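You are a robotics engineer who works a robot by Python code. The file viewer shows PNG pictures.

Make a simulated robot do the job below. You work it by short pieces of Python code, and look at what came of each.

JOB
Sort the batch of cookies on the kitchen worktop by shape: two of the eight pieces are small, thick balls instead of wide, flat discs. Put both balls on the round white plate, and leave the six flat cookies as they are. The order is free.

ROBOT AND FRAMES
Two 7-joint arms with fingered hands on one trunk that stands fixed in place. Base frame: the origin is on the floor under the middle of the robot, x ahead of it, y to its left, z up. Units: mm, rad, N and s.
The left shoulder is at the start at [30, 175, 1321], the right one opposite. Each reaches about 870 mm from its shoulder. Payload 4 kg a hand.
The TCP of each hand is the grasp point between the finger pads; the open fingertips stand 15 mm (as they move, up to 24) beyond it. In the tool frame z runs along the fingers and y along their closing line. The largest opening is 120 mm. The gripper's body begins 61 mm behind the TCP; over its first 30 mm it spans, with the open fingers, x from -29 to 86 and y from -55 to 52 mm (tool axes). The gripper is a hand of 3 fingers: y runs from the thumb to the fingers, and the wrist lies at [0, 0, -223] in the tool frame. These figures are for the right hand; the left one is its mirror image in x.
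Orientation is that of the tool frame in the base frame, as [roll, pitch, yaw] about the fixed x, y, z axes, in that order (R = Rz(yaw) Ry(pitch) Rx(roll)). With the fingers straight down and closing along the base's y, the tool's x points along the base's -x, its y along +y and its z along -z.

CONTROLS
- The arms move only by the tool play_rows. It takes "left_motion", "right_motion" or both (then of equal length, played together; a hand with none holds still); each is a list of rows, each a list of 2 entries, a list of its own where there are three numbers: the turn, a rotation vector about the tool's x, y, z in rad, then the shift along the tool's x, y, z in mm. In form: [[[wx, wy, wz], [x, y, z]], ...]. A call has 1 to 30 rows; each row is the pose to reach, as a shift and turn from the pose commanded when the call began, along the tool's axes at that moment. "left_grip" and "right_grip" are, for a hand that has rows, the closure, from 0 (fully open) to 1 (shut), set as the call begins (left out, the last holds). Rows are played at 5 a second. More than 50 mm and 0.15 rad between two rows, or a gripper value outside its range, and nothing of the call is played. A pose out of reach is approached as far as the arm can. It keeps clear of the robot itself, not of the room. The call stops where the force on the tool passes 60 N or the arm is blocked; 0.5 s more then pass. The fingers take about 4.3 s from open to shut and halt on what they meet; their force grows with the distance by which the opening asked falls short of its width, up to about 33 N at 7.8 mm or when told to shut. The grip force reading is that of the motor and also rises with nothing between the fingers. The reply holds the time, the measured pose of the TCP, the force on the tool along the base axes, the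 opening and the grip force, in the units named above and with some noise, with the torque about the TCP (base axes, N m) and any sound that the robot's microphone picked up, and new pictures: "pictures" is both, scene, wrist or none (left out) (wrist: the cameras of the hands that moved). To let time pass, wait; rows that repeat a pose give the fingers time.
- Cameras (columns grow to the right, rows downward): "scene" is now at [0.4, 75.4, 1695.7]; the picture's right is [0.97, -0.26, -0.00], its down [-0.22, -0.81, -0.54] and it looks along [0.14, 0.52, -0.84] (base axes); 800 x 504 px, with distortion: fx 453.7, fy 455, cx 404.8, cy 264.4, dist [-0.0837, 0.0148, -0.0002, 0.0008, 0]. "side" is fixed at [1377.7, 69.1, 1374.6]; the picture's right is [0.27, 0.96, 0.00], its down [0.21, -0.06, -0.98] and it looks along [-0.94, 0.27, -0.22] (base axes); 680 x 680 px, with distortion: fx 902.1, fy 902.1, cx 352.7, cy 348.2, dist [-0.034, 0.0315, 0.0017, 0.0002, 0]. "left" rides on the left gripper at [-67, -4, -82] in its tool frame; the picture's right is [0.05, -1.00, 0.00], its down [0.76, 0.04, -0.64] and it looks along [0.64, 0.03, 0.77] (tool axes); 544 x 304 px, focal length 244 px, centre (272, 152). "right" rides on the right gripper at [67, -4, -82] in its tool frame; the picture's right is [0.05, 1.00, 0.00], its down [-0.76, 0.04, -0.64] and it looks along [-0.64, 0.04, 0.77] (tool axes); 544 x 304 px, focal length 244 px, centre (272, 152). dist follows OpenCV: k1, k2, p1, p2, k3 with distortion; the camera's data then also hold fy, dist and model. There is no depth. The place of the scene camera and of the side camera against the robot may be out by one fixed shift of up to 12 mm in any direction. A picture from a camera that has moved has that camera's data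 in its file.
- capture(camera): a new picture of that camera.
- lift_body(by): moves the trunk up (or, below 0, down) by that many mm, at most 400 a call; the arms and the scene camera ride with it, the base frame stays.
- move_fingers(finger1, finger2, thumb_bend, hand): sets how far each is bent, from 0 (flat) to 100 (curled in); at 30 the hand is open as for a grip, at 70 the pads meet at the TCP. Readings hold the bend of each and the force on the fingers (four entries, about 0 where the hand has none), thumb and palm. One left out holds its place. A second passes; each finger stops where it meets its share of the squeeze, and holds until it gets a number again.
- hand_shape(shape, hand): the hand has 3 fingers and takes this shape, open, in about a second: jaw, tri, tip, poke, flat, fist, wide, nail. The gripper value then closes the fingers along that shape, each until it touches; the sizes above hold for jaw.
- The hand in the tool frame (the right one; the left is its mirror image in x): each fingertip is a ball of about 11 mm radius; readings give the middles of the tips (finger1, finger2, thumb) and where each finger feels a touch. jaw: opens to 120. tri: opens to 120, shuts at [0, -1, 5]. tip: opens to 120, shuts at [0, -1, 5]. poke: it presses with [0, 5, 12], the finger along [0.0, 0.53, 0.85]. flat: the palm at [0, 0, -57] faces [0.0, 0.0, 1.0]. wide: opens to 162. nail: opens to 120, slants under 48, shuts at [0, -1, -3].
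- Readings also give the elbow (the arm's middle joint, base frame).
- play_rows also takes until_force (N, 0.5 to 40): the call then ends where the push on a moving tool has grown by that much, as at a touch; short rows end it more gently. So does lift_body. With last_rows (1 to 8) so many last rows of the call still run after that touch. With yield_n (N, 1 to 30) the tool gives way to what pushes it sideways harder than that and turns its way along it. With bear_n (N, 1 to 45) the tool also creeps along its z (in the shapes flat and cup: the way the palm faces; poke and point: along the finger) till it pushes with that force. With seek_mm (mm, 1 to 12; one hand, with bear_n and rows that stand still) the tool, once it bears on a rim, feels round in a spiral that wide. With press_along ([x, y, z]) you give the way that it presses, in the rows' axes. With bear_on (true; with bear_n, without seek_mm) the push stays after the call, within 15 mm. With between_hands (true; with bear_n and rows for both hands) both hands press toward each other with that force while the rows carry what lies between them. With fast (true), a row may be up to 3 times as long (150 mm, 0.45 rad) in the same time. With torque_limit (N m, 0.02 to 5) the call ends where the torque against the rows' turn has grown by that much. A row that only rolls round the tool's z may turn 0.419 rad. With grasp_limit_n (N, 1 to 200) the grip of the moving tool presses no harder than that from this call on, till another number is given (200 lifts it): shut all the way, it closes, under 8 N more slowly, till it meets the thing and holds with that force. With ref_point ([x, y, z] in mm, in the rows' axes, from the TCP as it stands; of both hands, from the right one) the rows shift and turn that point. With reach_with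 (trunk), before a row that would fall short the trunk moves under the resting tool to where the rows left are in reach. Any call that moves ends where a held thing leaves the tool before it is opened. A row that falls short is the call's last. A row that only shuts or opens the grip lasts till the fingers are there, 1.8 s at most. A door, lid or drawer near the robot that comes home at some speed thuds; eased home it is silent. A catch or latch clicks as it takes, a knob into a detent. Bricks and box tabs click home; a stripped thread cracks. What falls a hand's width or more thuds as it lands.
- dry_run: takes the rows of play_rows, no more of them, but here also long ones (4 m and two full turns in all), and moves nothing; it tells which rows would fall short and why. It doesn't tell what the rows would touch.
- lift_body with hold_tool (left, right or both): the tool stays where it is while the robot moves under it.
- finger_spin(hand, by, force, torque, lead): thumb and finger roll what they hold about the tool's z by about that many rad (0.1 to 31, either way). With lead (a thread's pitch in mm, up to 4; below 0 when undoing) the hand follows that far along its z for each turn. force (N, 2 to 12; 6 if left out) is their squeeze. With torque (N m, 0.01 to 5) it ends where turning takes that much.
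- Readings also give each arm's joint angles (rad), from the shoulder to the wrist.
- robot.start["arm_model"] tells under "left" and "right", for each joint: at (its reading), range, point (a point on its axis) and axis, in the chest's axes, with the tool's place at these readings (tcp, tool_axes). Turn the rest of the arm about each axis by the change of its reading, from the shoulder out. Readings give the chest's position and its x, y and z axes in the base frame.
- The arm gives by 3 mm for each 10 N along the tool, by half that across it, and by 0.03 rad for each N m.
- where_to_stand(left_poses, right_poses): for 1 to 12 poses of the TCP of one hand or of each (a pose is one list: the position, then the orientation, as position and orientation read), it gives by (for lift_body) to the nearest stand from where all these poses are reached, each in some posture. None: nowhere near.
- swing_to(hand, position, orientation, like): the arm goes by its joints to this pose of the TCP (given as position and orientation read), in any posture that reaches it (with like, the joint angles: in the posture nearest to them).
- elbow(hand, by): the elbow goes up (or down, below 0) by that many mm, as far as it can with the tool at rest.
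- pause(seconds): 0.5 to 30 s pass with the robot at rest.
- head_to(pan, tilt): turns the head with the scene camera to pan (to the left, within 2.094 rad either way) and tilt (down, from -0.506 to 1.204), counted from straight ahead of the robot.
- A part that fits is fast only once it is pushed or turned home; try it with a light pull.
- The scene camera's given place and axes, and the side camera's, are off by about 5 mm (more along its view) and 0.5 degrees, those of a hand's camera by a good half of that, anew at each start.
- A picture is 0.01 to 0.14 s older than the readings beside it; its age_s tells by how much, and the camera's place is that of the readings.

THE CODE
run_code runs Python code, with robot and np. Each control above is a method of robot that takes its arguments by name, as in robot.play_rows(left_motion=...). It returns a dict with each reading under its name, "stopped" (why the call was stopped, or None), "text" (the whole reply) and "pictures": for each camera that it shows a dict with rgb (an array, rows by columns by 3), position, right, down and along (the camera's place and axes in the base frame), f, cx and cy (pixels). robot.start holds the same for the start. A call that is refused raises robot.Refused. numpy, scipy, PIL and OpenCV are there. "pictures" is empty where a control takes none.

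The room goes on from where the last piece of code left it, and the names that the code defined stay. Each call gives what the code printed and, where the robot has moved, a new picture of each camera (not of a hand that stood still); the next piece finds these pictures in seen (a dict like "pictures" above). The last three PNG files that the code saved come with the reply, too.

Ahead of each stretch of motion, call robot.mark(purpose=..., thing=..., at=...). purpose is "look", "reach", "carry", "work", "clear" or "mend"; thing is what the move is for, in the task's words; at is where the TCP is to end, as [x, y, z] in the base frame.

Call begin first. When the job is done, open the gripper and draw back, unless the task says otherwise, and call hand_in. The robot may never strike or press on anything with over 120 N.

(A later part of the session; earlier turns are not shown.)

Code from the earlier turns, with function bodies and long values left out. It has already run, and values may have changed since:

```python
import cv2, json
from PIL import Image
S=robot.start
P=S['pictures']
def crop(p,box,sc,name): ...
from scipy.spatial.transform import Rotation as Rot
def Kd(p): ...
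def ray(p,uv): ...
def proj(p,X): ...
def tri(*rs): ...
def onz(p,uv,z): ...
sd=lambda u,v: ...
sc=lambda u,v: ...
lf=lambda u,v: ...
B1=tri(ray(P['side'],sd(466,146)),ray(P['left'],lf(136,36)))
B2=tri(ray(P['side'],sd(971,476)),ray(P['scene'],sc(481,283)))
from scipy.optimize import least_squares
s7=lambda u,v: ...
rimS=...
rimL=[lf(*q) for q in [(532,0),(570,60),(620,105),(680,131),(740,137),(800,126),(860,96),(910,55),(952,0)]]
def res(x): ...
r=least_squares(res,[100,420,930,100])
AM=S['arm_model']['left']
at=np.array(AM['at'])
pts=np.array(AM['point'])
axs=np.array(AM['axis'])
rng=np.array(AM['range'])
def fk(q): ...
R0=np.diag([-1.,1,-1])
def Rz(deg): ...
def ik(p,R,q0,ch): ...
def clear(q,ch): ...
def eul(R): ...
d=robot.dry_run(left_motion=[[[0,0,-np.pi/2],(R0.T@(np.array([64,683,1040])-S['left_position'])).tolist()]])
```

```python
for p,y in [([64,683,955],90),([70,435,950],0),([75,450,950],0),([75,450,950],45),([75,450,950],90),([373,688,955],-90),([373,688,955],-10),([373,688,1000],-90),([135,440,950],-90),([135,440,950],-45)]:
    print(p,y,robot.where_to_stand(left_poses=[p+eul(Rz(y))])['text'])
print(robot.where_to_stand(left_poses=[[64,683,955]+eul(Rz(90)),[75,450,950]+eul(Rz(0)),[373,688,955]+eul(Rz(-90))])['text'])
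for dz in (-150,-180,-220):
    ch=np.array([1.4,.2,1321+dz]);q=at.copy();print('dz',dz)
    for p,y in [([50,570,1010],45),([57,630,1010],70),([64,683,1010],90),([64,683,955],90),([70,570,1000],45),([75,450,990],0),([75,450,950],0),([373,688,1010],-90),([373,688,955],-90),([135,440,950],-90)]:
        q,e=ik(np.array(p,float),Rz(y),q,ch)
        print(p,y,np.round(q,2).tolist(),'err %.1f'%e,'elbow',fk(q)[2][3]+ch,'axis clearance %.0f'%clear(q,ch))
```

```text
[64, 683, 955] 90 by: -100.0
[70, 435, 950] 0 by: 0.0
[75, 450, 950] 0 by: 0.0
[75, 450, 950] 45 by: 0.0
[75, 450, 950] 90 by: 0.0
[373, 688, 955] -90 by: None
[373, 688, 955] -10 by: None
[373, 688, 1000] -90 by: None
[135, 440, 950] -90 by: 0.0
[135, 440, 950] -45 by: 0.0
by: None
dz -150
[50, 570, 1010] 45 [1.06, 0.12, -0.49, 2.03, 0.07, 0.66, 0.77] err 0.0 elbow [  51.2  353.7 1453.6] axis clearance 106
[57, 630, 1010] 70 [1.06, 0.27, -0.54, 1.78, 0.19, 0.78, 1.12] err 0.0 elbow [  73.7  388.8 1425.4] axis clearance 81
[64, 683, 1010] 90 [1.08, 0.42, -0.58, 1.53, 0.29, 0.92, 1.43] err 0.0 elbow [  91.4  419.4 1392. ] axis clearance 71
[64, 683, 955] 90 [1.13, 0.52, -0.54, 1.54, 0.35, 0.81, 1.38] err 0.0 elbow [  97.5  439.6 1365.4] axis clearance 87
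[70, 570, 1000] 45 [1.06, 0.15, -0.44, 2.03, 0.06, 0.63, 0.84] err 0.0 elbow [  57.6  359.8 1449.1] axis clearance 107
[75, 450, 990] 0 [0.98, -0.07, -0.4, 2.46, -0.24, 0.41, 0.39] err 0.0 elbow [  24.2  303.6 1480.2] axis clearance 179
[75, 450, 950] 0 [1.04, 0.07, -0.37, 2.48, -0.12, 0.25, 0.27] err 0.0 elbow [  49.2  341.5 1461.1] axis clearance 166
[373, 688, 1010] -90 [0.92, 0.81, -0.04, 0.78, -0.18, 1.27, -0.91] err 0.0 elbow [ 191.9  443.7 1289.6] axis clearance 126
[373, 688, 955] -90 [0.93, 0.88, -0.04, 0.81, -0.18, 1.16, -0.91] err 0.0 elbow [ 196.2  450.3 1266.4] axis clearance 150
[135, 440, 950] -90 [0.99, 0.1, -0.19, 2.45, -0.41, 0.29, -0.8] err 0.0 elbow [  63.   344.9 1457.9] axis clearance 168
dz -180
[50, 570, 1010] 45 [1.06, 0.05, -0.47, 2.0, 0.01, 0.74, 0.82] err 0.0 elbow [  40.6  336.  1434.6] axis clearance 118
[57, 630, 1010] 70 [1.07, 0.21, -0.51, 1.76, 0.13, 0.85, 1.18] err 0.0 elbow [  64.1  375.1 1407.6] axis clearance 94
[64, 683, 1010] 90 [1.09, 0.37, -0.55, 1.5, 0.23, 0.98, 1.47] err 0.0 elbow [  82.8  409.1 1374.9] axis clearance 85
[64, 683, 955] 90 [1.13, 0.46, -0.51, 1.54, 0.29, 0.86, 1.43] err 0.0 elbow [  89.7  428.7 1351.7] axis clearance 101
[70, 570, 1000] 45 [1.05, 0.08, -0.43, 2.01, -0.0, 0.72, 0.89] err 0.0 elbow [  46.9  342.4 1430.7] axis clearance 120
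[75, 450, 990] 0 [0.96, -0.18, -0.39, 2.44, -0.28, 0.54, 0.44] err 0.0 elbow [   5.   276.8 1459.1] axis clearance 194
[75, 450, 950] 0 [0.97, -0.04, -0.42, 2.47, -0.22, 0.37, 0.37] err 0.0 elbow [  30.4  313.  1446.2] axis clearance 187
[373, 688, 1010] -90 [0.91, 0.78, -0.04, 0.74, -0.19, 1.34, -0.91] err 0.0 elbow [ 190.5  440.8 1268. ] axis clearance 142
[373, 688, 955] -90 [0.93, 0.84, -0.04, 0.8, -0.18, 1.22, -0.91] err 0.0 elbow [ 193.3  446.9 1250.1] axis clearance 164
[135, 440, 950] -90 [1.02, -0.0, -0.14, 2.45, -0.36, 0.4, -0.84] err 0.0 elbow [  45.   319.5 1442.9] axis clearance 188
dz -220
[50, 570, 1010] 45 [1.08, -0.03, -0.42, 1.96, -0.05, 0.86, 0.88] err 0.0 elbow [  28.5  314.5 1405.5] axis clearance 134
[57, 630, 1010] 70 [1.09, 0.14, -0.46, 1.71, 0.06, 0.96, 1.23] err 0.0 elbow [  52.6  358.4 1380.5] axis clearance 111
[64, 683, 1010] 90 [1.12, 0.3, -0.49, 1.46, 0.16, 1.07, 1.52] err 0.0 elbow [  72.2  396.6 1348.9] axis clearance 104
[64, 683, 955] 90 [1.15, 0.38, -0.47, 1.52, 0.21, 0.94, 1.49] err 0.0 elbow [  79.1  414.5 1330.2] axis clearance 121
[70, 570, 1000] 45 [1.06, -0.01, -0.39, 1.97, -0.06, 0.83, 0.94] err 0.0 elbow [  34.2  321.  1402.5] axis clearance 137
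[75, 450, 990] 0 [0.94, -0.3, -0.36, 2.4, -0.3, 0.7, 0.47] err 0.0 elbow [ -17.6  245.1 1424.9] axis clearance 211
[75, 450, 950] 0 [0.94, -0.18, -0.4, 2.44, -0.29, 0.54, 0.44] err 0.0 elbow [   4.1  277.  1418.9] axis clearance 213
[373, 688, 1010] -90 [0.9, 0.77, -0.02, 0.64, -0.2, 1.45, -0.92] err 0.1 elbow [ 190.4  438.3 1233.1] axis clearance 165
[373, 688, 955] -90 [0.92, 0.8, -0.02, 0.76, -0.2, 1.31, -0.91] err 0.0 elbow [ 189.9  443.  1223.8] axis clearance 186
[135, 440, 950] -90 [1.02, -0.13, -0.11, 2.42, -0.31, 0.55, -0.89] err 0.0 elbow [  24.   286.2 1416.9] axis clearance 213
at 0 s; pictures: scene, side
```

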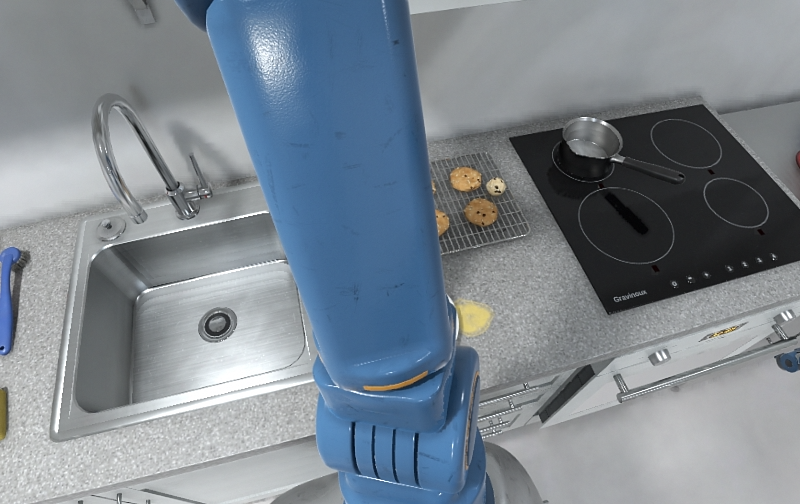

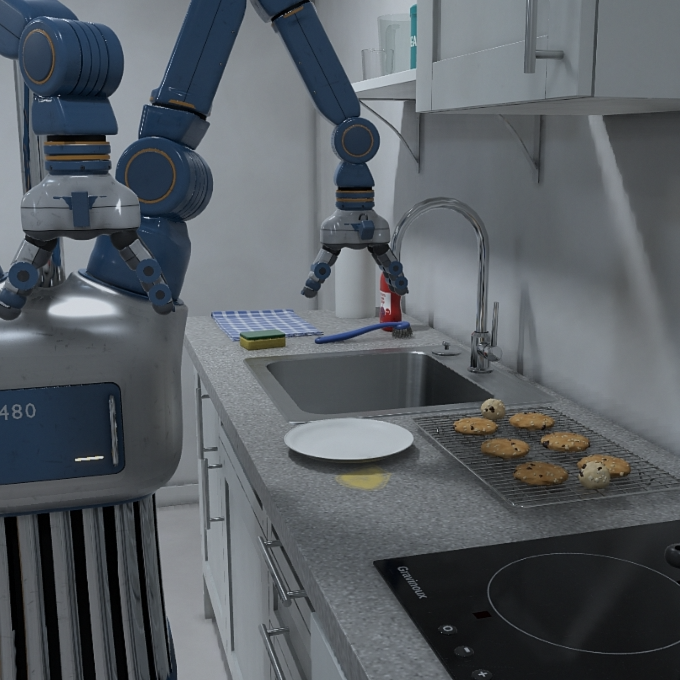

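```python
def RT(yaw,tilt,az=90):
    a=np.radians(az); ax=np.array([np.sin(a),-np.cos(a),0])
    return Rot.from_rotvec(ax*np.radians(tilt)).as_matrix()@Rz(yaw)
print(RT(-90,15).round(2).tolist())
for t in (5,10,15,20):
  for az in (90,56):
    print(t,az,robot.where_to_stand(left_poses=[[373,685,955]+eul(RT(-90,t,az)),[373,675,1010]+eul(RT(-90,t,az))])['text'])
for dz in (-130,-150,-170):
    ch=np.array([1.4,.2,1321+dz]);q=at.copy();print('dz',dz)
    for p,y,t in [([50,570,1010],45,7),([57,630,1010],70,12),([64,665,1010],90,15),([64,680,955],90,15),([64,675,1000],90,15),([70,570,1000],45,7),([75,450,990],0,0),([75,450,950],0,0),([220,560,1010],-45,7),([373,670,1010],-90,15),([373,685,955],-90,15),([135,440,950],-90,0)]:
        q,e=ik(np.array(p,float),RT(y,t),q,ch)
        print(p,y,np.round(q,2).tolist(),'err %.1f'%e,'elbow',fk(q)[2][3]+ch,'axis clearance %.0f'%clear(q,ch))
```

```text
[[-0.0, 1.0, 0.0], [0.97, 0.0, 0.26], [0.26, 0.0, -0.97]]
5 90 by: -100.0
5 56 by: -100.0
10 90 by: -100.0
10 56 by: -100.0
15 90 by: -100.0
15 56 by: -100.0
20 90 by: -100.0
20 56 by: -100.0
dz -130
[50, 570, 1010] 45 [1.04, 0.12, -0.5, 2.14, 0.09, 0.43, 0.76] err 0.0 elbow [  51.4  352.3 1474.5] axis clearance 112
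[57, 630, 1010] 70 [1.01, 0.22, -0.56, 1.98, 0.23, 0.42, 1.09] err 0.0 elbow [  69.8  375.8 1456.3] axis clearance 92
[64, 665, 1010] 90 [0.97, 0.29, -0.62, 1.89, 0.34, 0.42, 1.36] err 0.0 elbow [  84.4  389.  1443.1] axis clearance 83
[64, 680, 955] 90 [1.13, 0.44, -0.46, 1.82, 0.46, 0.33, 1.26] err 0.0 elbow [  89.2  424.7 1406.5] axis clearance 84
[64, 675, 1000] 90 [1.03, 0.33, -0.56, 1.85, 0.35, 0.42, 1.35] err 0.0 elbow [  85.5  399.6 1433.5] axis clearance 81
[70, 570, 1000] 45 [1.01, 0.15, -0.48, 2.14, 0.06, 0.4, 0.84] err 0.0 elbow [  59.8  359.  1469.4] axis clearance 113
[75, 450, 990] 0 [0.96, -0.0, -0.43, 2.47, -0.19, 0.33, 0.34] err 0.0 elbow [  37.1  322.4 1491.8] axis clearance 168
[75, 450, 950] 0 [1.11, 0.15, -0.32, 2.47, -0.05, 0.18, 0.2] err 0.0 elbow [  58.4  360.9 1468.3] axis clearance 152
[220, 560, 1010] -45 [0.86, 0.22, -0.2, 2.0, -0.37, 0.54, 0.02] err 0.0 elbow [  95.6  365.2 1459.1] axis clearance 116
[373, 670, 1010] -90 [0.83, 0.62, -0.05, 1.28, -0.5, 0.81, -0.6] err 0.0 elbow [ 180.2  417.2 1367.8] axis clearance 101
[373, 685, 955] -90 [0.87, 0.75, -0.05, 1.21, -0.5, 0.74, -0.6] err 0.0 elbow [ 192.4  433.6 1329.7] axis clearance 119
[135, 440, 950] -90 [1.06, 0.17, -0.13, 2.45, -0.51, 0.22, -0.71] err 0.0 elbow [  71.7  362.9 1465.3] axis clearance 154
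dz -150
[50, 570, 1010] 45 [1.05, 0.06, -0.48, 2.13, 0.01, 0.48, 0.83] err 0.0 elbow [  42.6  338.6 1463.1] axis clearance 120
[57, 630, 1010] 70 [1.02, 0.17, -0.53, 1.97, 0.13, 0.46, 1.17] err 0.0 elbow [  61.   364.4 1445.7] axis clearance 100
[64, 665, 1010] 90 [0.98, 0.24, -0.59, 1.88, 0.23, 0.46, 1.46] err 0.0 elbow [  75.   378.9 1433.1] axis clearance 91
[64, 680, 955] 90 [1.13, 0.39, -0.45, 1.83, 0.36, 0.37, 1.35] err 0.0 elbow [  83.2  415.1 1398.7] axis clearance 94
[64, 675, 1000] 90 [1.04, 0.28, -0.53, 1.84, 0.25, 0.45, 1.44] err 0.0 elbow [  76.8  389.8 1424. ] axis clearance 89
[70, 570, 1000] 45 [1.02, 0.09, -0.46, 2.13, -0.02, 0.46, 0.91] err 0.0 elbow [  50.5  345.8 1458.5] axis clearance 122
[75, 450, 990] 0 [0.94, -0.08, -0.43, 2.46, -0.24, 0.41, 0.4] err 0.0 elbow [  23.1  303.8 1480.1] axis clearance 179
[75, 450, 950] 0 [1.01, 0.08, -0.4, 2.48, -0.11, 0.25, 0.26] err 0.0 elbow [  50.   341.4 1461.1] axis clearance 166
[220, 560, 1010] -45 [0.81, 0.18, -0.24, 1.99, -0.34, 0.59, -0.01] err 0.0 elbow [  89.3  354.9 1447.5] axis clearance 123
[373, 670, 1010] -90 [0.8, 0.6, -0.08, 1.27, -0.46, 0.84, -0.63] err 0.0 elbow [ 179.1  410.9 1357.1] axis clearance 110
[373, 685, 955] -90 [0.85, 0.72, -0.08, 1.21, -0.46, 0.77, -0.64] err 0.0 elbow [ 191.6  427.7 1321.2] axis clearance 128
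[135, 440, 950] -90 [1.01, 0.1, -0.17, 2.45, -0.42, 0.29, -0.79] err 0.0 elbow [  62.3  345.1 1457.9] axis clearance 168
dz -170
[50, 570, 1010] 45 [1.07, 0.01, -0.44, 2.12, -0.04, 0.54, 0.88] err 0.0 elbow [  34.6  325.4 1450.3] axis clearance 129
[57, 630, 1010] 70 [1.05, 0.12, -0.49, 1.96, 0.05, 0.52, 1.24] err 0.0 elbow [  52.2  353.2 1433.8] axis clearance 108
[64, 665, 1010] 90 [1.01, 0.19, -0.54, 1.86, 0.13, 0.5, 1.54] err 0.0 elbow [  65.2  369.  1422. ] axis clearance 99
[64, 680, 955] 90 [1.14, 0.34, -0.43, 1.83, 0.26, 0.4, 1.43] err 0.0 elbow [  76.2  405.3 1390. ] axis clearance 104
[64, 675, 1000] 90 [1.07, 0.23, -0.48, 1.83, 0.15, 0.5, 1.52] err 0.0 elbow [  67.8  380.1 1413.3] axis clearance 98
[70, 570, 1000] 45 [1.04, 0.04, -0.42, 2.12, -0.07, 0.52, 0.96] err 0.0 elbow [  41.7  332.9 1446.2] axis clearance 130
[75, 450, 990] 0 [0.94, -0.15, -0.42, 2.45, -0.28, 0.5, 0.43] err 0.0 elbow [   9.8  285.8 1466.4] axis clearance 189
[75, 450, 950] 0 [0.96, -0.0, -0.44, 2.47, -0.19, 0.33, 0.34] err 0.0 elbow [  37.1  322.4 1451.8] axis clearance 180
[220, 560, 1010] -45 [0.79, 0.14, -0.26, 1.98, -0.34, 0.65, -0.02] err 0.0 elbow [  81.3  346.  1434.6] axis clearance 131
[373, 670, 1010] -90 [0.79, 0.57, -0.09, 1.26, -0.44, 0.88, -0.65] err 0.0 elbow [ 176.2  406.2 1345.1] axis clearance 118
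[373, 685, 955] -90 [0.83, 0.68, -0.09, 1.21, -0.44, 0.8, -0.65] err 0.0 elbow [ 188.8  423.1 1311.4] axis clearance 137
[135, 440, 950] -90 [0.96, 0.03, -0.2, 2.45, -0.38, 0.36, -0.83] err 0.0 elbow [  51.1  327.9 1448.4] axis clearance 181
at 0 s; pictures: scene, side
```

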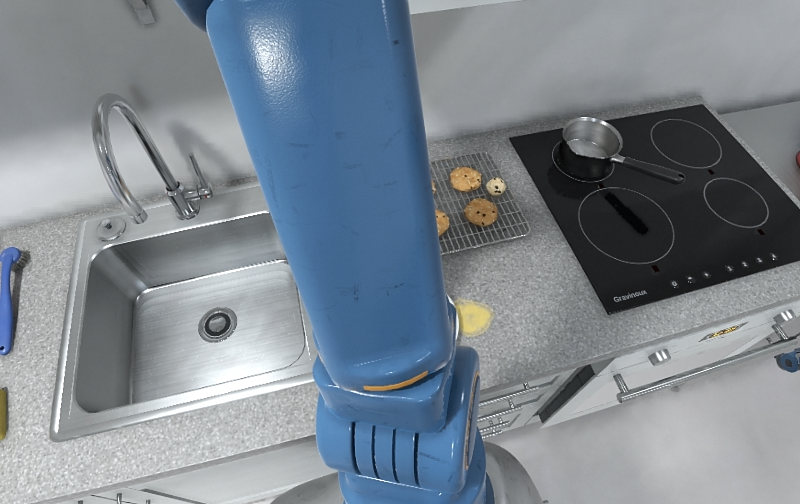

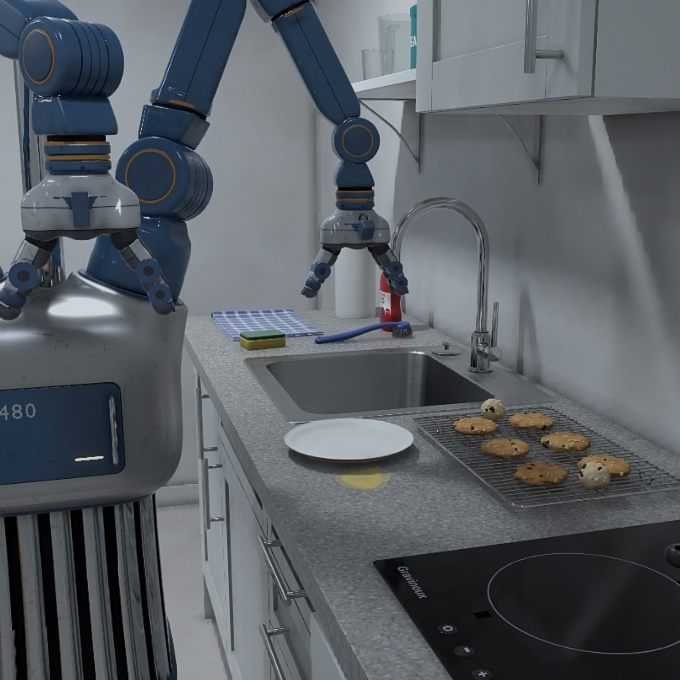

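```python
from scipy.interpolate import BSpline
from scipy.special import comb
cur={'p':np.array(S['left_position'],float),'R':R0.copy()}
def show(r):
    for k in ('stopped','t','left_position','left_orientation','left_ft_force','left_grip_width','left_grasp_force','left_finger forces','left_fingertips','left_joint angles','left_elbow','chest position'):
        print(k,r.get(k))
    for l in r['text'].splitlines():
        if 'touch' in l or 'sound' in l or 'heard' in l: print(l)
def prof(n,a=0.25):
    t=np.linspace(0,1,1001);v=np.minimum(1,np.minimum(t,1-t)/a);s=np.cumsum(v);s/=s[-1]
    return np.interp(np.arange(1,n+1)/n,t,s)
def path(ctrl,R1,n,r0=0.,r1=1.,a=0.25):
    C=np.array([cur['p']]+list(ctrl),float);k=len(C)-1;u=np.linspace(0,1,400)
    Bz=sum(comb(k,i)*np.outer(u**i*(1-u)**(k-i),C[i]) for i in range(k+1))
    L=np.r_[0,np.cumsum(np.linalg.norm(np.diff(Bz,axis=0),axis=1))];L/=L[-1]
    w=Rot.from_matrix(cur['R'].T@R1).as_rotvec()
    return [(np.array([np.interp(s,L,Bz[:,j]) for j in range(3)]),cur['R']@Rot.from_rotvec(w*np.clip((s-r0)/(r1-r0),0,1)).as_matrix()) for s in prof(n,a)]
def rows(ps): return [[Rot.from_matrix(cur['R'].T@R).as_rotvec().tolist(),(cur['R'].T@(p-cur['p'])).tolist()] for p,R in ps]
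def steps(ps):
    q=[(cur['p'],cur['R'])]+ps
    return max(np.linalg.norm(b[0]-a[0]) for a,b in zip(q,q[1:])),max(Rot.from_matrix(a[1].T@b[1]).magnitude() for a,b in zip(q,q[1:]))
def play(ps,**k):
    r=robot.play_rows(left_motion=rows(ps),**k)
    if r['stopped']: cur['p']=np.array(r['left_position'],float);cur['R']=Rot.from_euler('xyz',r['left_orientation']).as_matrix()
    else: cur['p'],cur['R']=ps[-1]
    return r
robot.mark(purpose='reach',thing='cookie ball near the sink',at=[62,683,1002])
r=robot.lift_body(by=-160);show(r)
cur['p']=np.array(r['left_position'],float)
if not r['stopped']:
    ps=path([[62,683,1002]],Rz(90),15);print(steps(ps))
    d=robot.dry_run(left_motion=rows(ps));print(d['text'])
    if 'every row is in reach' in d['text']:
        r=play(ps,left_grip=0.48);show(r)
```

```text
stopped None
t 2.5
left_position [36.4, 459.2, 994.7]
left_orientation [-3.141, -0.001, -3.142]
left_ft_force [-0.2, 0.1, -0.1]
left_grip_width 120.0
left_grasp_force 0.1
left_finger forces [0.0, 0.0, 0.0, 0.0, 0.0, 0.1]
left_fingertips [[-15.1, 70.8, 5.1], [14.8, 71.2, 4.8], [0.9, -72.6, 2.7]]
left_joint angles [1.077, -0.122, -0.44, 2.436, -0.152, 0.469, 0.171]
left_elbow [13.7, 290.7, 1476.3]
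chest position [-0.8, 0.2, 1161.3]
(np.float64(20.033569851318514), 0.13962634015954656)
every row is in reach
left fingertips at the last pose, as now bent (base frame): [[-10.0, 698.0, 997.0], [-10.0, 668.0, 997.0], [133.0, 683.0, 999.0]]
stopped None
t 5.9
left_position [61.0, 683.7, 1002.7]
left_orientation [-3.137, -0.001, -1.57]
left_ft_force [0.4, 1.2, -0.1]
left_grip_width 61.7
left_grasp_force 0.0
left_finger forces [0.0, 0.0, 0.0, 0.0, 0.1, 0.0]
left_fingertips [[-14.8, 41.4, 4.9], [14.6, 40.9, 5.0], [-0.3, -43.1, 2.5]]
left_joint angles [1.087, 0.419, -0.576, 1.524, 0.29, 0.925, 1.426]
left_elbow [86.2, 418.5, 1385.4]
chest position [-0.8, 0.1, 1161.2]
at 6 s; pictures: scene, right, left, side
```

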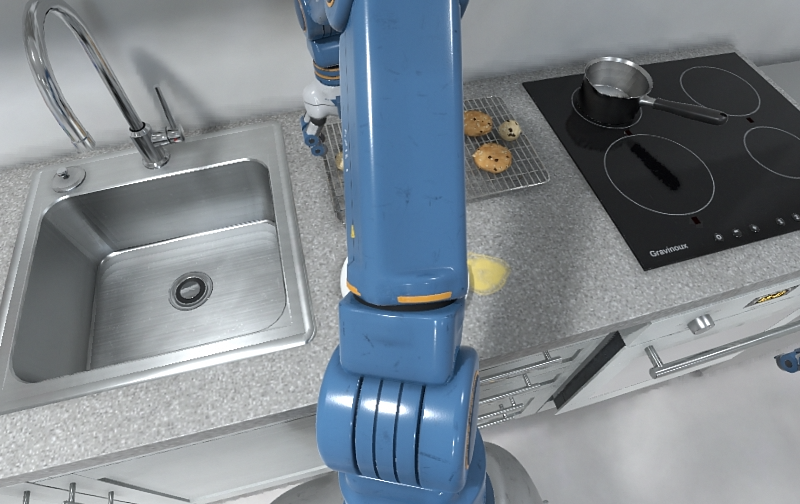

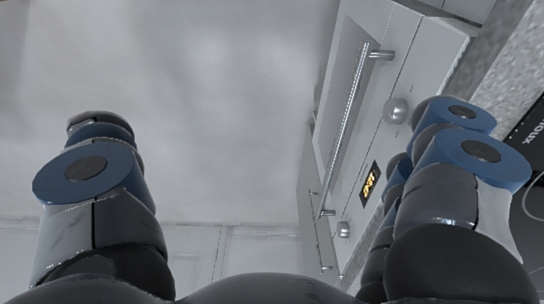

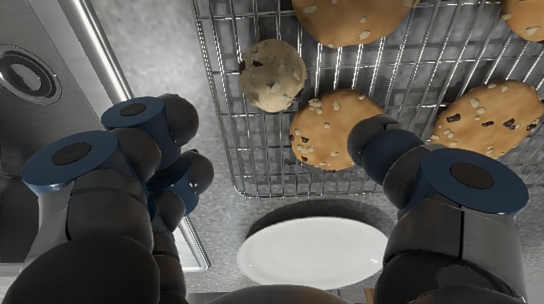

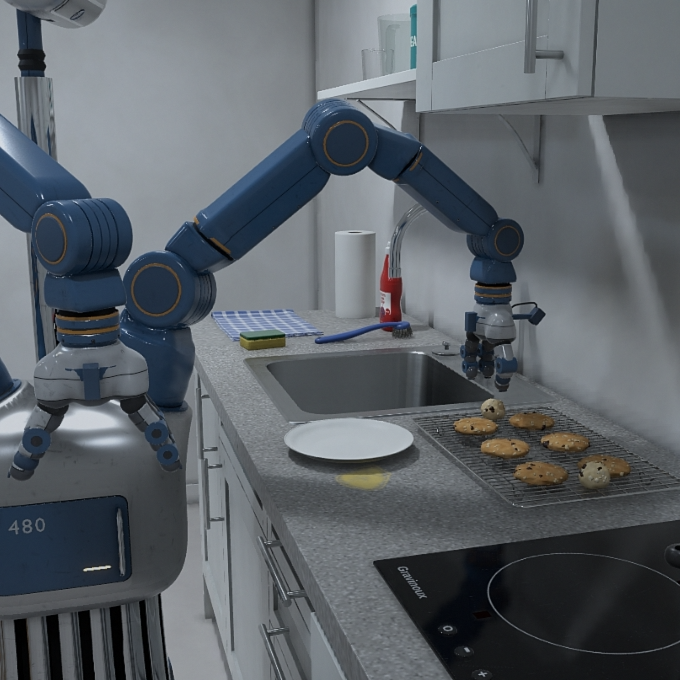

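```python
V1=dict(seen);L=V1['left']
print({k:v for k,v in L.items() if k!='rgb'})
crop(L,(200,0,440,190),5,'a.png')
crop(V1['side'],(440,320,560,440),8,'b.png')
Rm=Rot.from_euler('xyz',r['left_orientation']).as_matrix()
tips=np.array(r['left_position'])+np.array(r['left_fingertips'])@Rm.T
print(tips,proj(L,tips),(proj(V1['side'],tips)+.5-[440,320])*8)
print(tri(ray(L,(273,75)),ray(P['left'],lf(136,36))))
print(tri(ray(L,(273,75)),ray(P['side'],sd(466,146))))
```

```text
{'position': array([  64.6,  748.3, 1083.9]), 'right': array([ 1. , -0.1,  0. ]), 'down': array([-0. , -0.8,  0.6]), 'along': array([-0. , -0.6, -0.8]), 'f': 243.5, 'cx': 272.0, 'cy': 152.0, 'age_s': 0.042}
[[  19.6  698.5  997.6]
 [  20.1  669.1  997.5]
 [ 104.1  684.  1000.4]] [[167.8 113.2]
 [188.7 165.4]
 [371.8 136.8]] [[422.3 418.1]
 [294.7 428.4]
 [532.6 510. ]]
(array([ 62.7, 689.4, 942.6]), [0.3, 0.3])
(array([ 60.7, 686.3, 943.8]), [3.7, 3.7])
at 6 s; pictures: a.png, b.png
```

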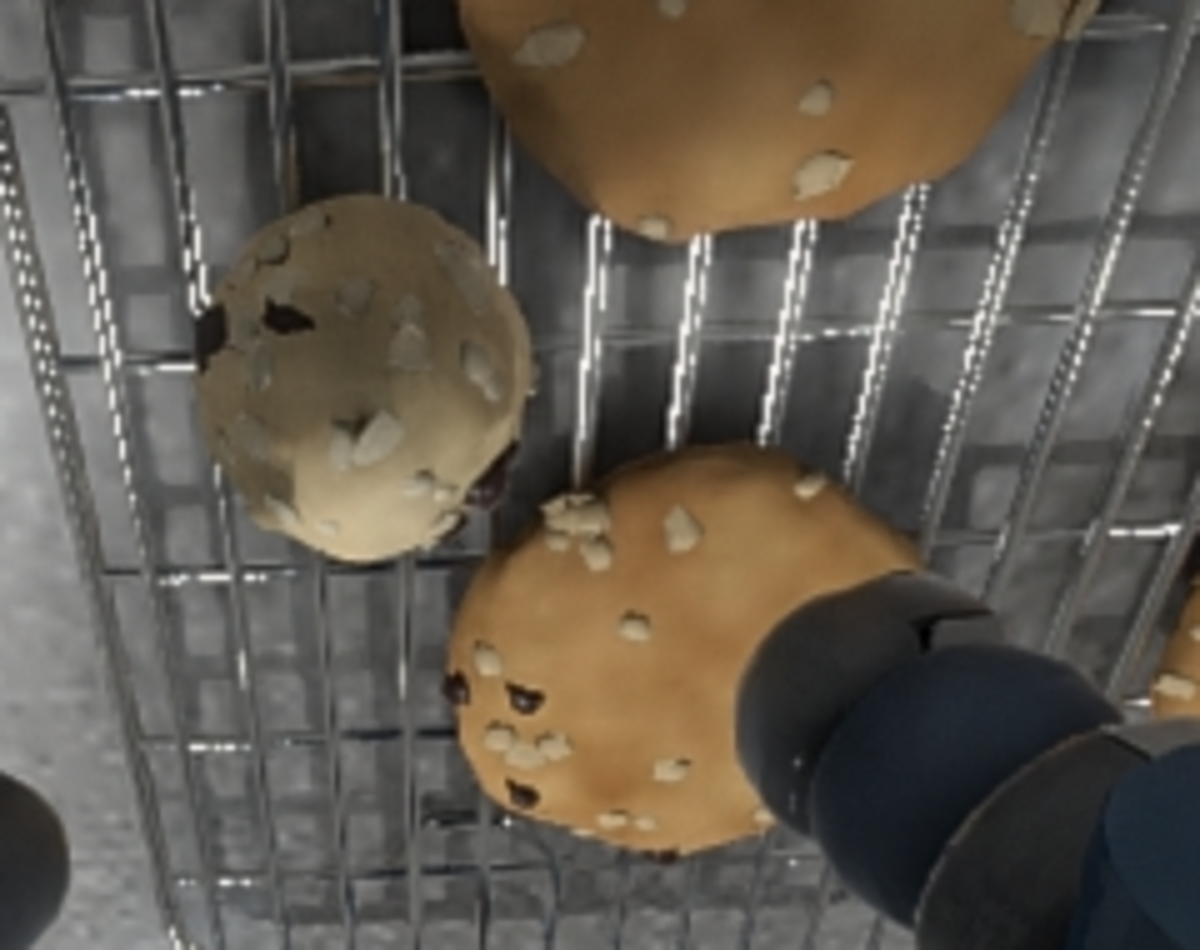

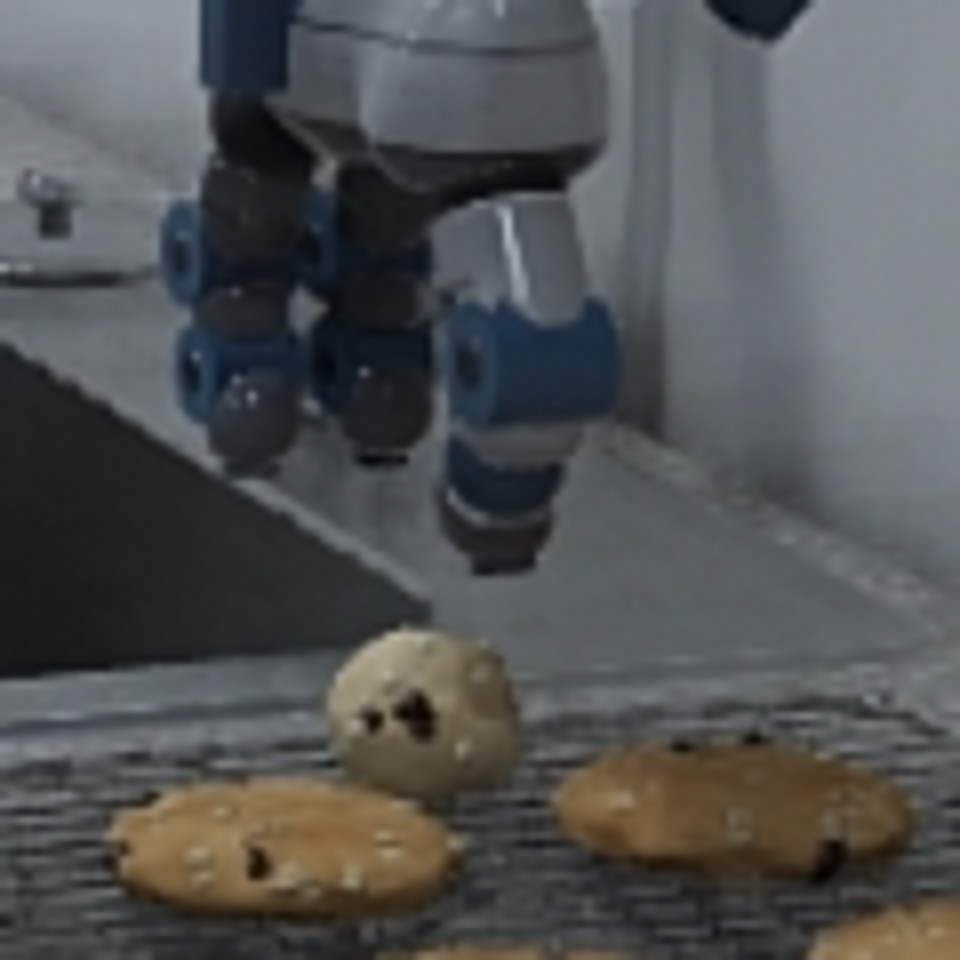

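```python
def sil(p,C,rad):
    o=np.array(p['position']);v=C-o;D=np.linalg.norm(v);v/=D
    a=np.cross(v,[.3,.2,1]);a/=np.linalg.norm(a);b=np.cross(v,a);t=np.linspace(0,2*np.pi,60)
    rr=rad*np.sqrt(1-rad**2/D**2)
    return proj(p,C-v*rad**2/D+rr*(np.outer(np.cos(t),a)+np.outer(np.sin(t),b)))
def over(p,box,s,sph,name,gain=1.):
    im=np.array(Image.fromarray(p['rgb']).crop(box).resize(((box[2]-box[0])*s,(box[3]-box[1])*s),Image.BICUBIC))
    im=(255*(im/255.)**(1/gain)).astype(np.uint8)
    for C,rad in sph:
        for q in (sil(p,np.array(C,float),rad)+.5-box[:2])*s: cv2.circle(im,(int(q[0]),int(q[1])),1,(0,255,0),-1)
    Image.fromarray(im).save(name)
l5=lambda u,v:(200+u/5-.5,v/5-.5)
so=np.array([4.6,1.3])
print(tri(ray(L,l5(365,378)),ray(P['side'],np.array(sd(466,146))+so)))
for uv in [(690,240),(600,210),(520,135),(460,10),(840,220),(720,445),(600,480),(490,555)]: print(uv,onz(L,l5(*uv),931))
b=[62.7,689.6,943.5]
over(L,(130,10,430,220),4,[(t,11) for t in tips]+[(b,20)],'a.png',1.5)
```

```text
(array([ 62.3, 689.9, 943.4]), [0.3, 0.3])
(690, 240) [102.1 699.6 931. ]
(600, 210) [ 90.9 703.6 931. ]
(520, 135) [ 81.2 712.3 931. ]
(460, 10) [ 74.3 725.  931. ]
(840, 220) [119.7 701.  931. ]
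(720, 445) [109.3 672.6 931. ]
(600, 480) [ 93.5 668.3 931. ]
(490, 555) [ 78.6 657.3 931. ]
at 6 s; pictures: a.png
```

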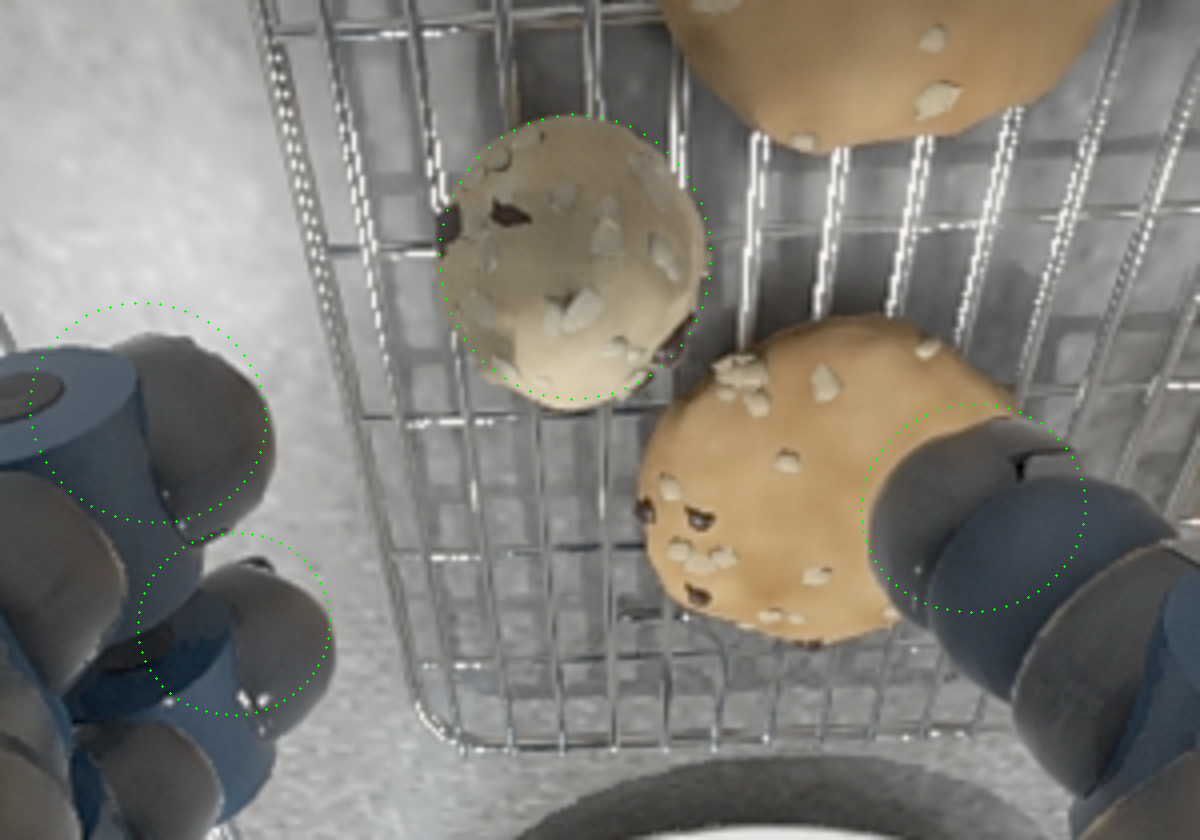

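```python
robot.mark(purpose='reach',thing='cookie ball near the sink',at=[63,691,946])
ps=path([[63,690.3,985],[63,690.3,945.5]],Rz(90),6);print(steps(ps))
r=play(ps,until_force=4,pictures='wrist');show(r)
crop(r['pictures']['left'],(100,30,460,260),3,'a.png')
if not r['stopped'] and max(r['left_finger forces'])<0.6:
    r=play([(cur['p'],cur['R'])],left_grip=1.0,grasp_limit_n=5);print(r['text'])
```

```text
(np.float64(12.733963659837599), 0.0)
stopped None
t 8.7
left_position [62.4, 689.7, 944.3]
left_orientation [-3.138, 0.0, -1.572]
left_ft_force [0.5, -1.0, 3.4]
left_grip_width 61.6
left_grasp_force 0.2
left_finger forces [1.7, 2.1, 0.0, 0.0, 0.0, 0.1]
left_fingertips [[-14.8, 41.4, 4.9], [14.6, 40.9, 5.0], [-0.3, -43.1, 2.5]]
left_joint angles [1.136, 0.539, -0.538, 1.51, 0.361, 0.827, 1.379]
left_elbow [98.2, 442.9, 1352.4]
chest position [0.4, -0.7, 1161.5]
left_touch: [[-16.3, 39.7, 16.9], [13.7, 39.7, 17.1], -]
at 9 s; pictures: scene, left, side, a.png
```

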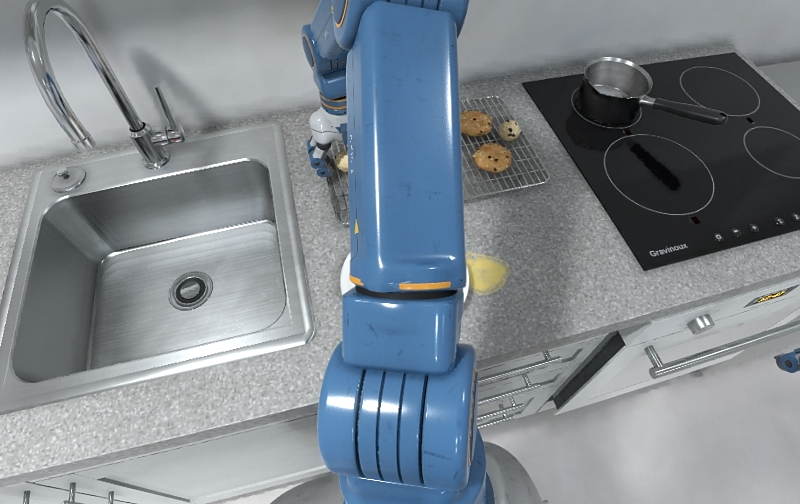

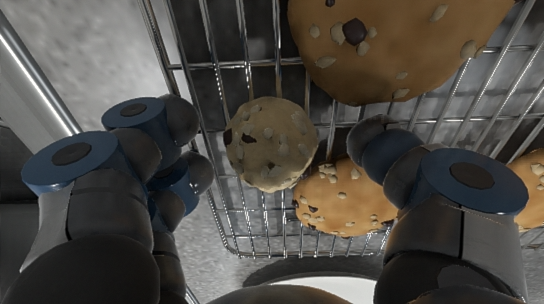

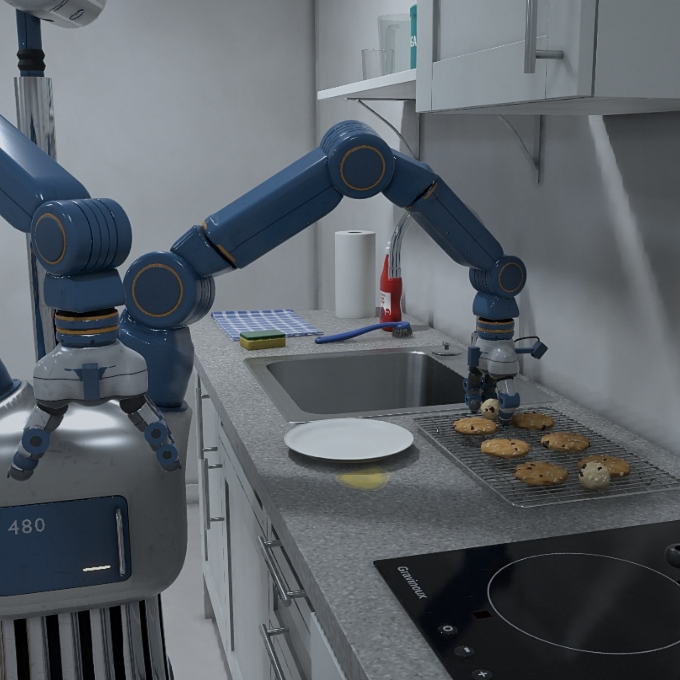

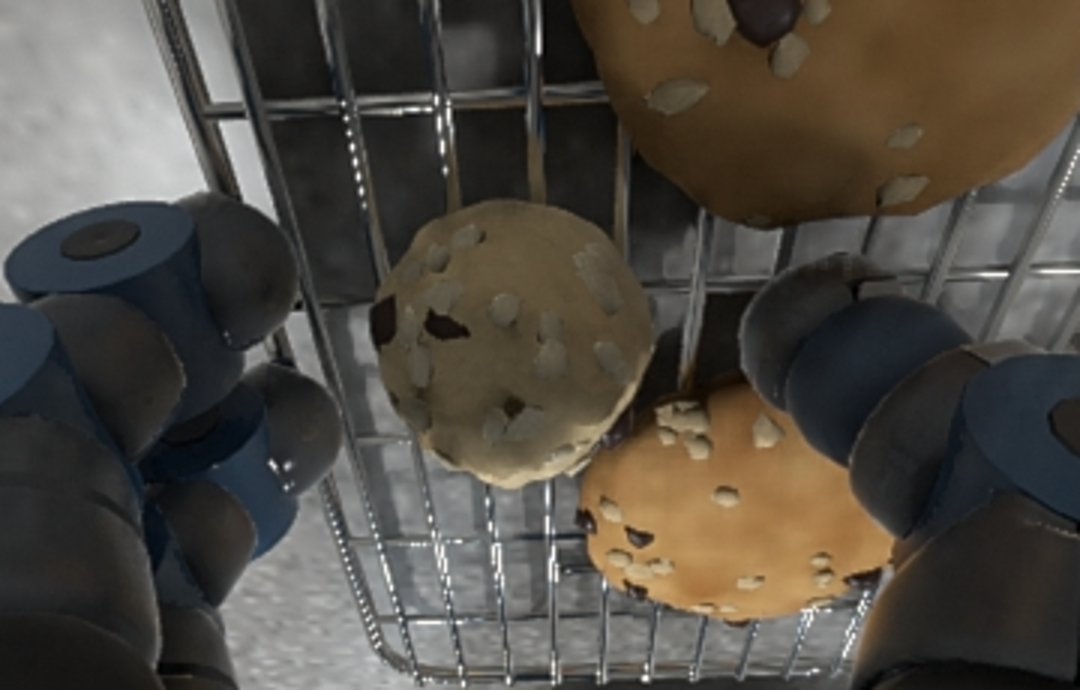

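```python
L2=seen['left']
off=np.array([2,6])
print(tri(ray(L,l5(365,378)),ray(L2,(100+513/3-.5,30+343/3-.5))))
print(tri(ray(L,l5(60,360)),ray(L2,(100+300/3-.5,30+305/3-.5))))
robot.mark(purpose='reach',thing='cookie ball near the sink',at=[63,691,948])
r=play([(cur['p']+[0,0.5,3],cur['R'])]*5,left_grip=1.0,grasp_limit_n=5);show(r)
```

```text
(array([ 62.3, 687.5, 938.4]), [0.2, 0.2])
(array([ 21.6, 683.3, 918.4]), [2.2, 2.2])
stopped None
t 10.2
left_position [62.7, 689.2, 947.4]
left_orientation [-3.138, 0.0, -1.572]
left_ft_force [0.8, -0.4, 1.2]
left_grip_width 27.7
left_grasp_force 3.3
left_finger forces [1.7, 1.2, 0.1, 0.1, 3.2, 0.1]
left_fingertips [[-15.4, 25.7, 4.1], [14.8, 24.6, 4.5], [-0.2, -26.6, 3.6]]
left_joint angles [1.131, 0.534, -0.539, 1.511, 0.358, 0.831, 1.382]
left_elbow [97.0, 440.7, 1350.0]
chest position [0.3, -0.3, 1161.4]
left_touch: [[-9.7, 18.8, 7.9], [9.7, 17.8, 8.1], [0.0, -17.4, 7.0]]
at 10 s; pictures: scene, left, side
```

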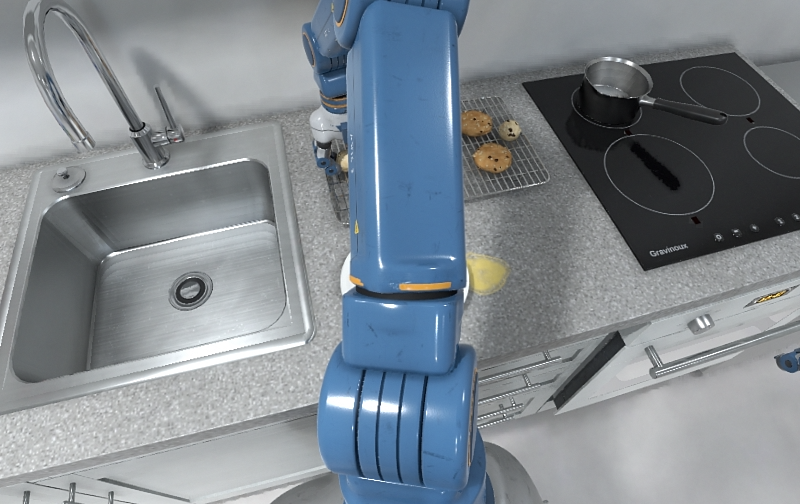

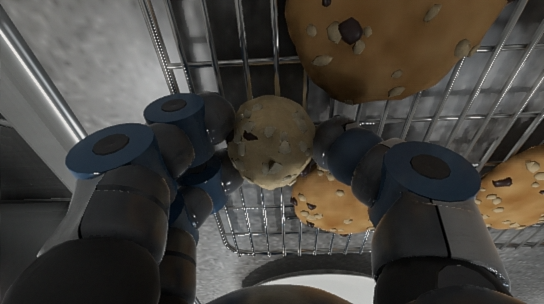

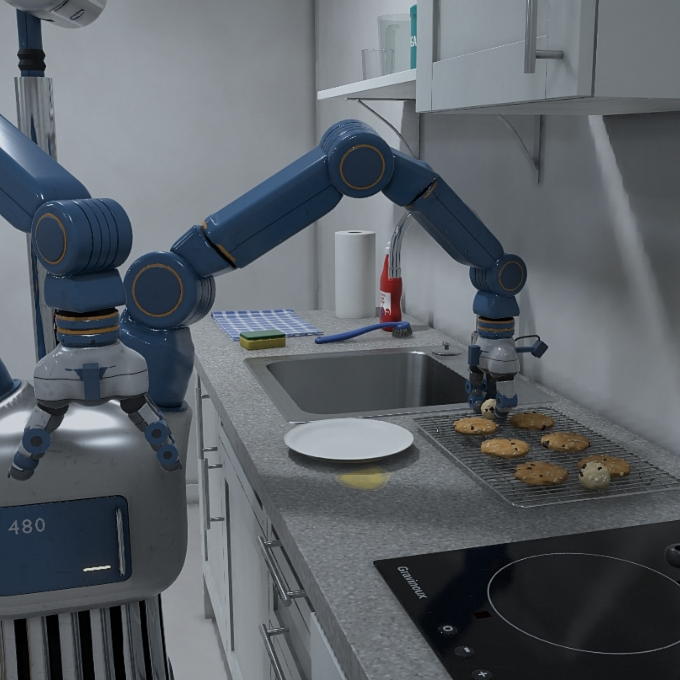

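```python
V3=dict(seen);L3=V3['left']
Rm=Rot.from_euler('xyz',r['left_orientation']).as_matrix()
tips=np.array(r['left_position'])+np.array(r['left_fingertips'])@Rm.T
print(tips)
print(L['position'],L2['position'],L3['position'])
sideC=dict(V3['side']);sideC['cx']=sideC['cx']-4.6;sideC['cy']=sideC['cy']-1.3
over(sideC,(450,370,540,440),12,[(t,11) for t in tips],'a.png',1.4)
over(L3,(170,60,400,230),5,[(t,11) for t in tips]+[([62.3,687.5,938.4],20.3)],'b.png',1.5)
# seeds on the cookies / rack crossings
l3=lambda u,v:(100+u/3-.5,30+v/3-.5)
for a,b in [((822,175),(902,190)),((550,45),(675,95)),((635,627),(726,495)),((682,528),(767,430)),((287,318),(445,325)),((592,335),(695,287)),((390,70),(443,103)),((60,93),(250,110))]:
    print(tri(ray(L,l5(*a)),ray(L2,l3(*b))))
```

```text
[[ 37.  704.6 943.2]
 [ 38.1 674.4 942.8]
 [ 89.3 689.4 943.9]]
[  64.6  748.3 1083.9] [  66.8  756.6 1026.3] [  67.3  756.  1029.4]
(array([116.1, 707.6, 934.6]), [0.9, 0.9])
(array([ 84.8, 721.4, 931.4]), [0.7, 0.7])
(array([ 99.7, 647.8, 936.9]), [0.5, 0.5])
(array([105.3, 662.6, 934.8]), [0.7, 0.7])
(array([ 54.1, 699.2, 948.8]), [0.1, 0.1])
(array([ 92.9, 685.3, 922.5]), [0.4, 0.4])
(array([ 62.2, 727.4, 954.9]), [5.2, 5.2])
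(array([ 26.2, 717.8, 919.8]), [1.0, 1.0])
at 10 s; pictures: a.png, b.png
```

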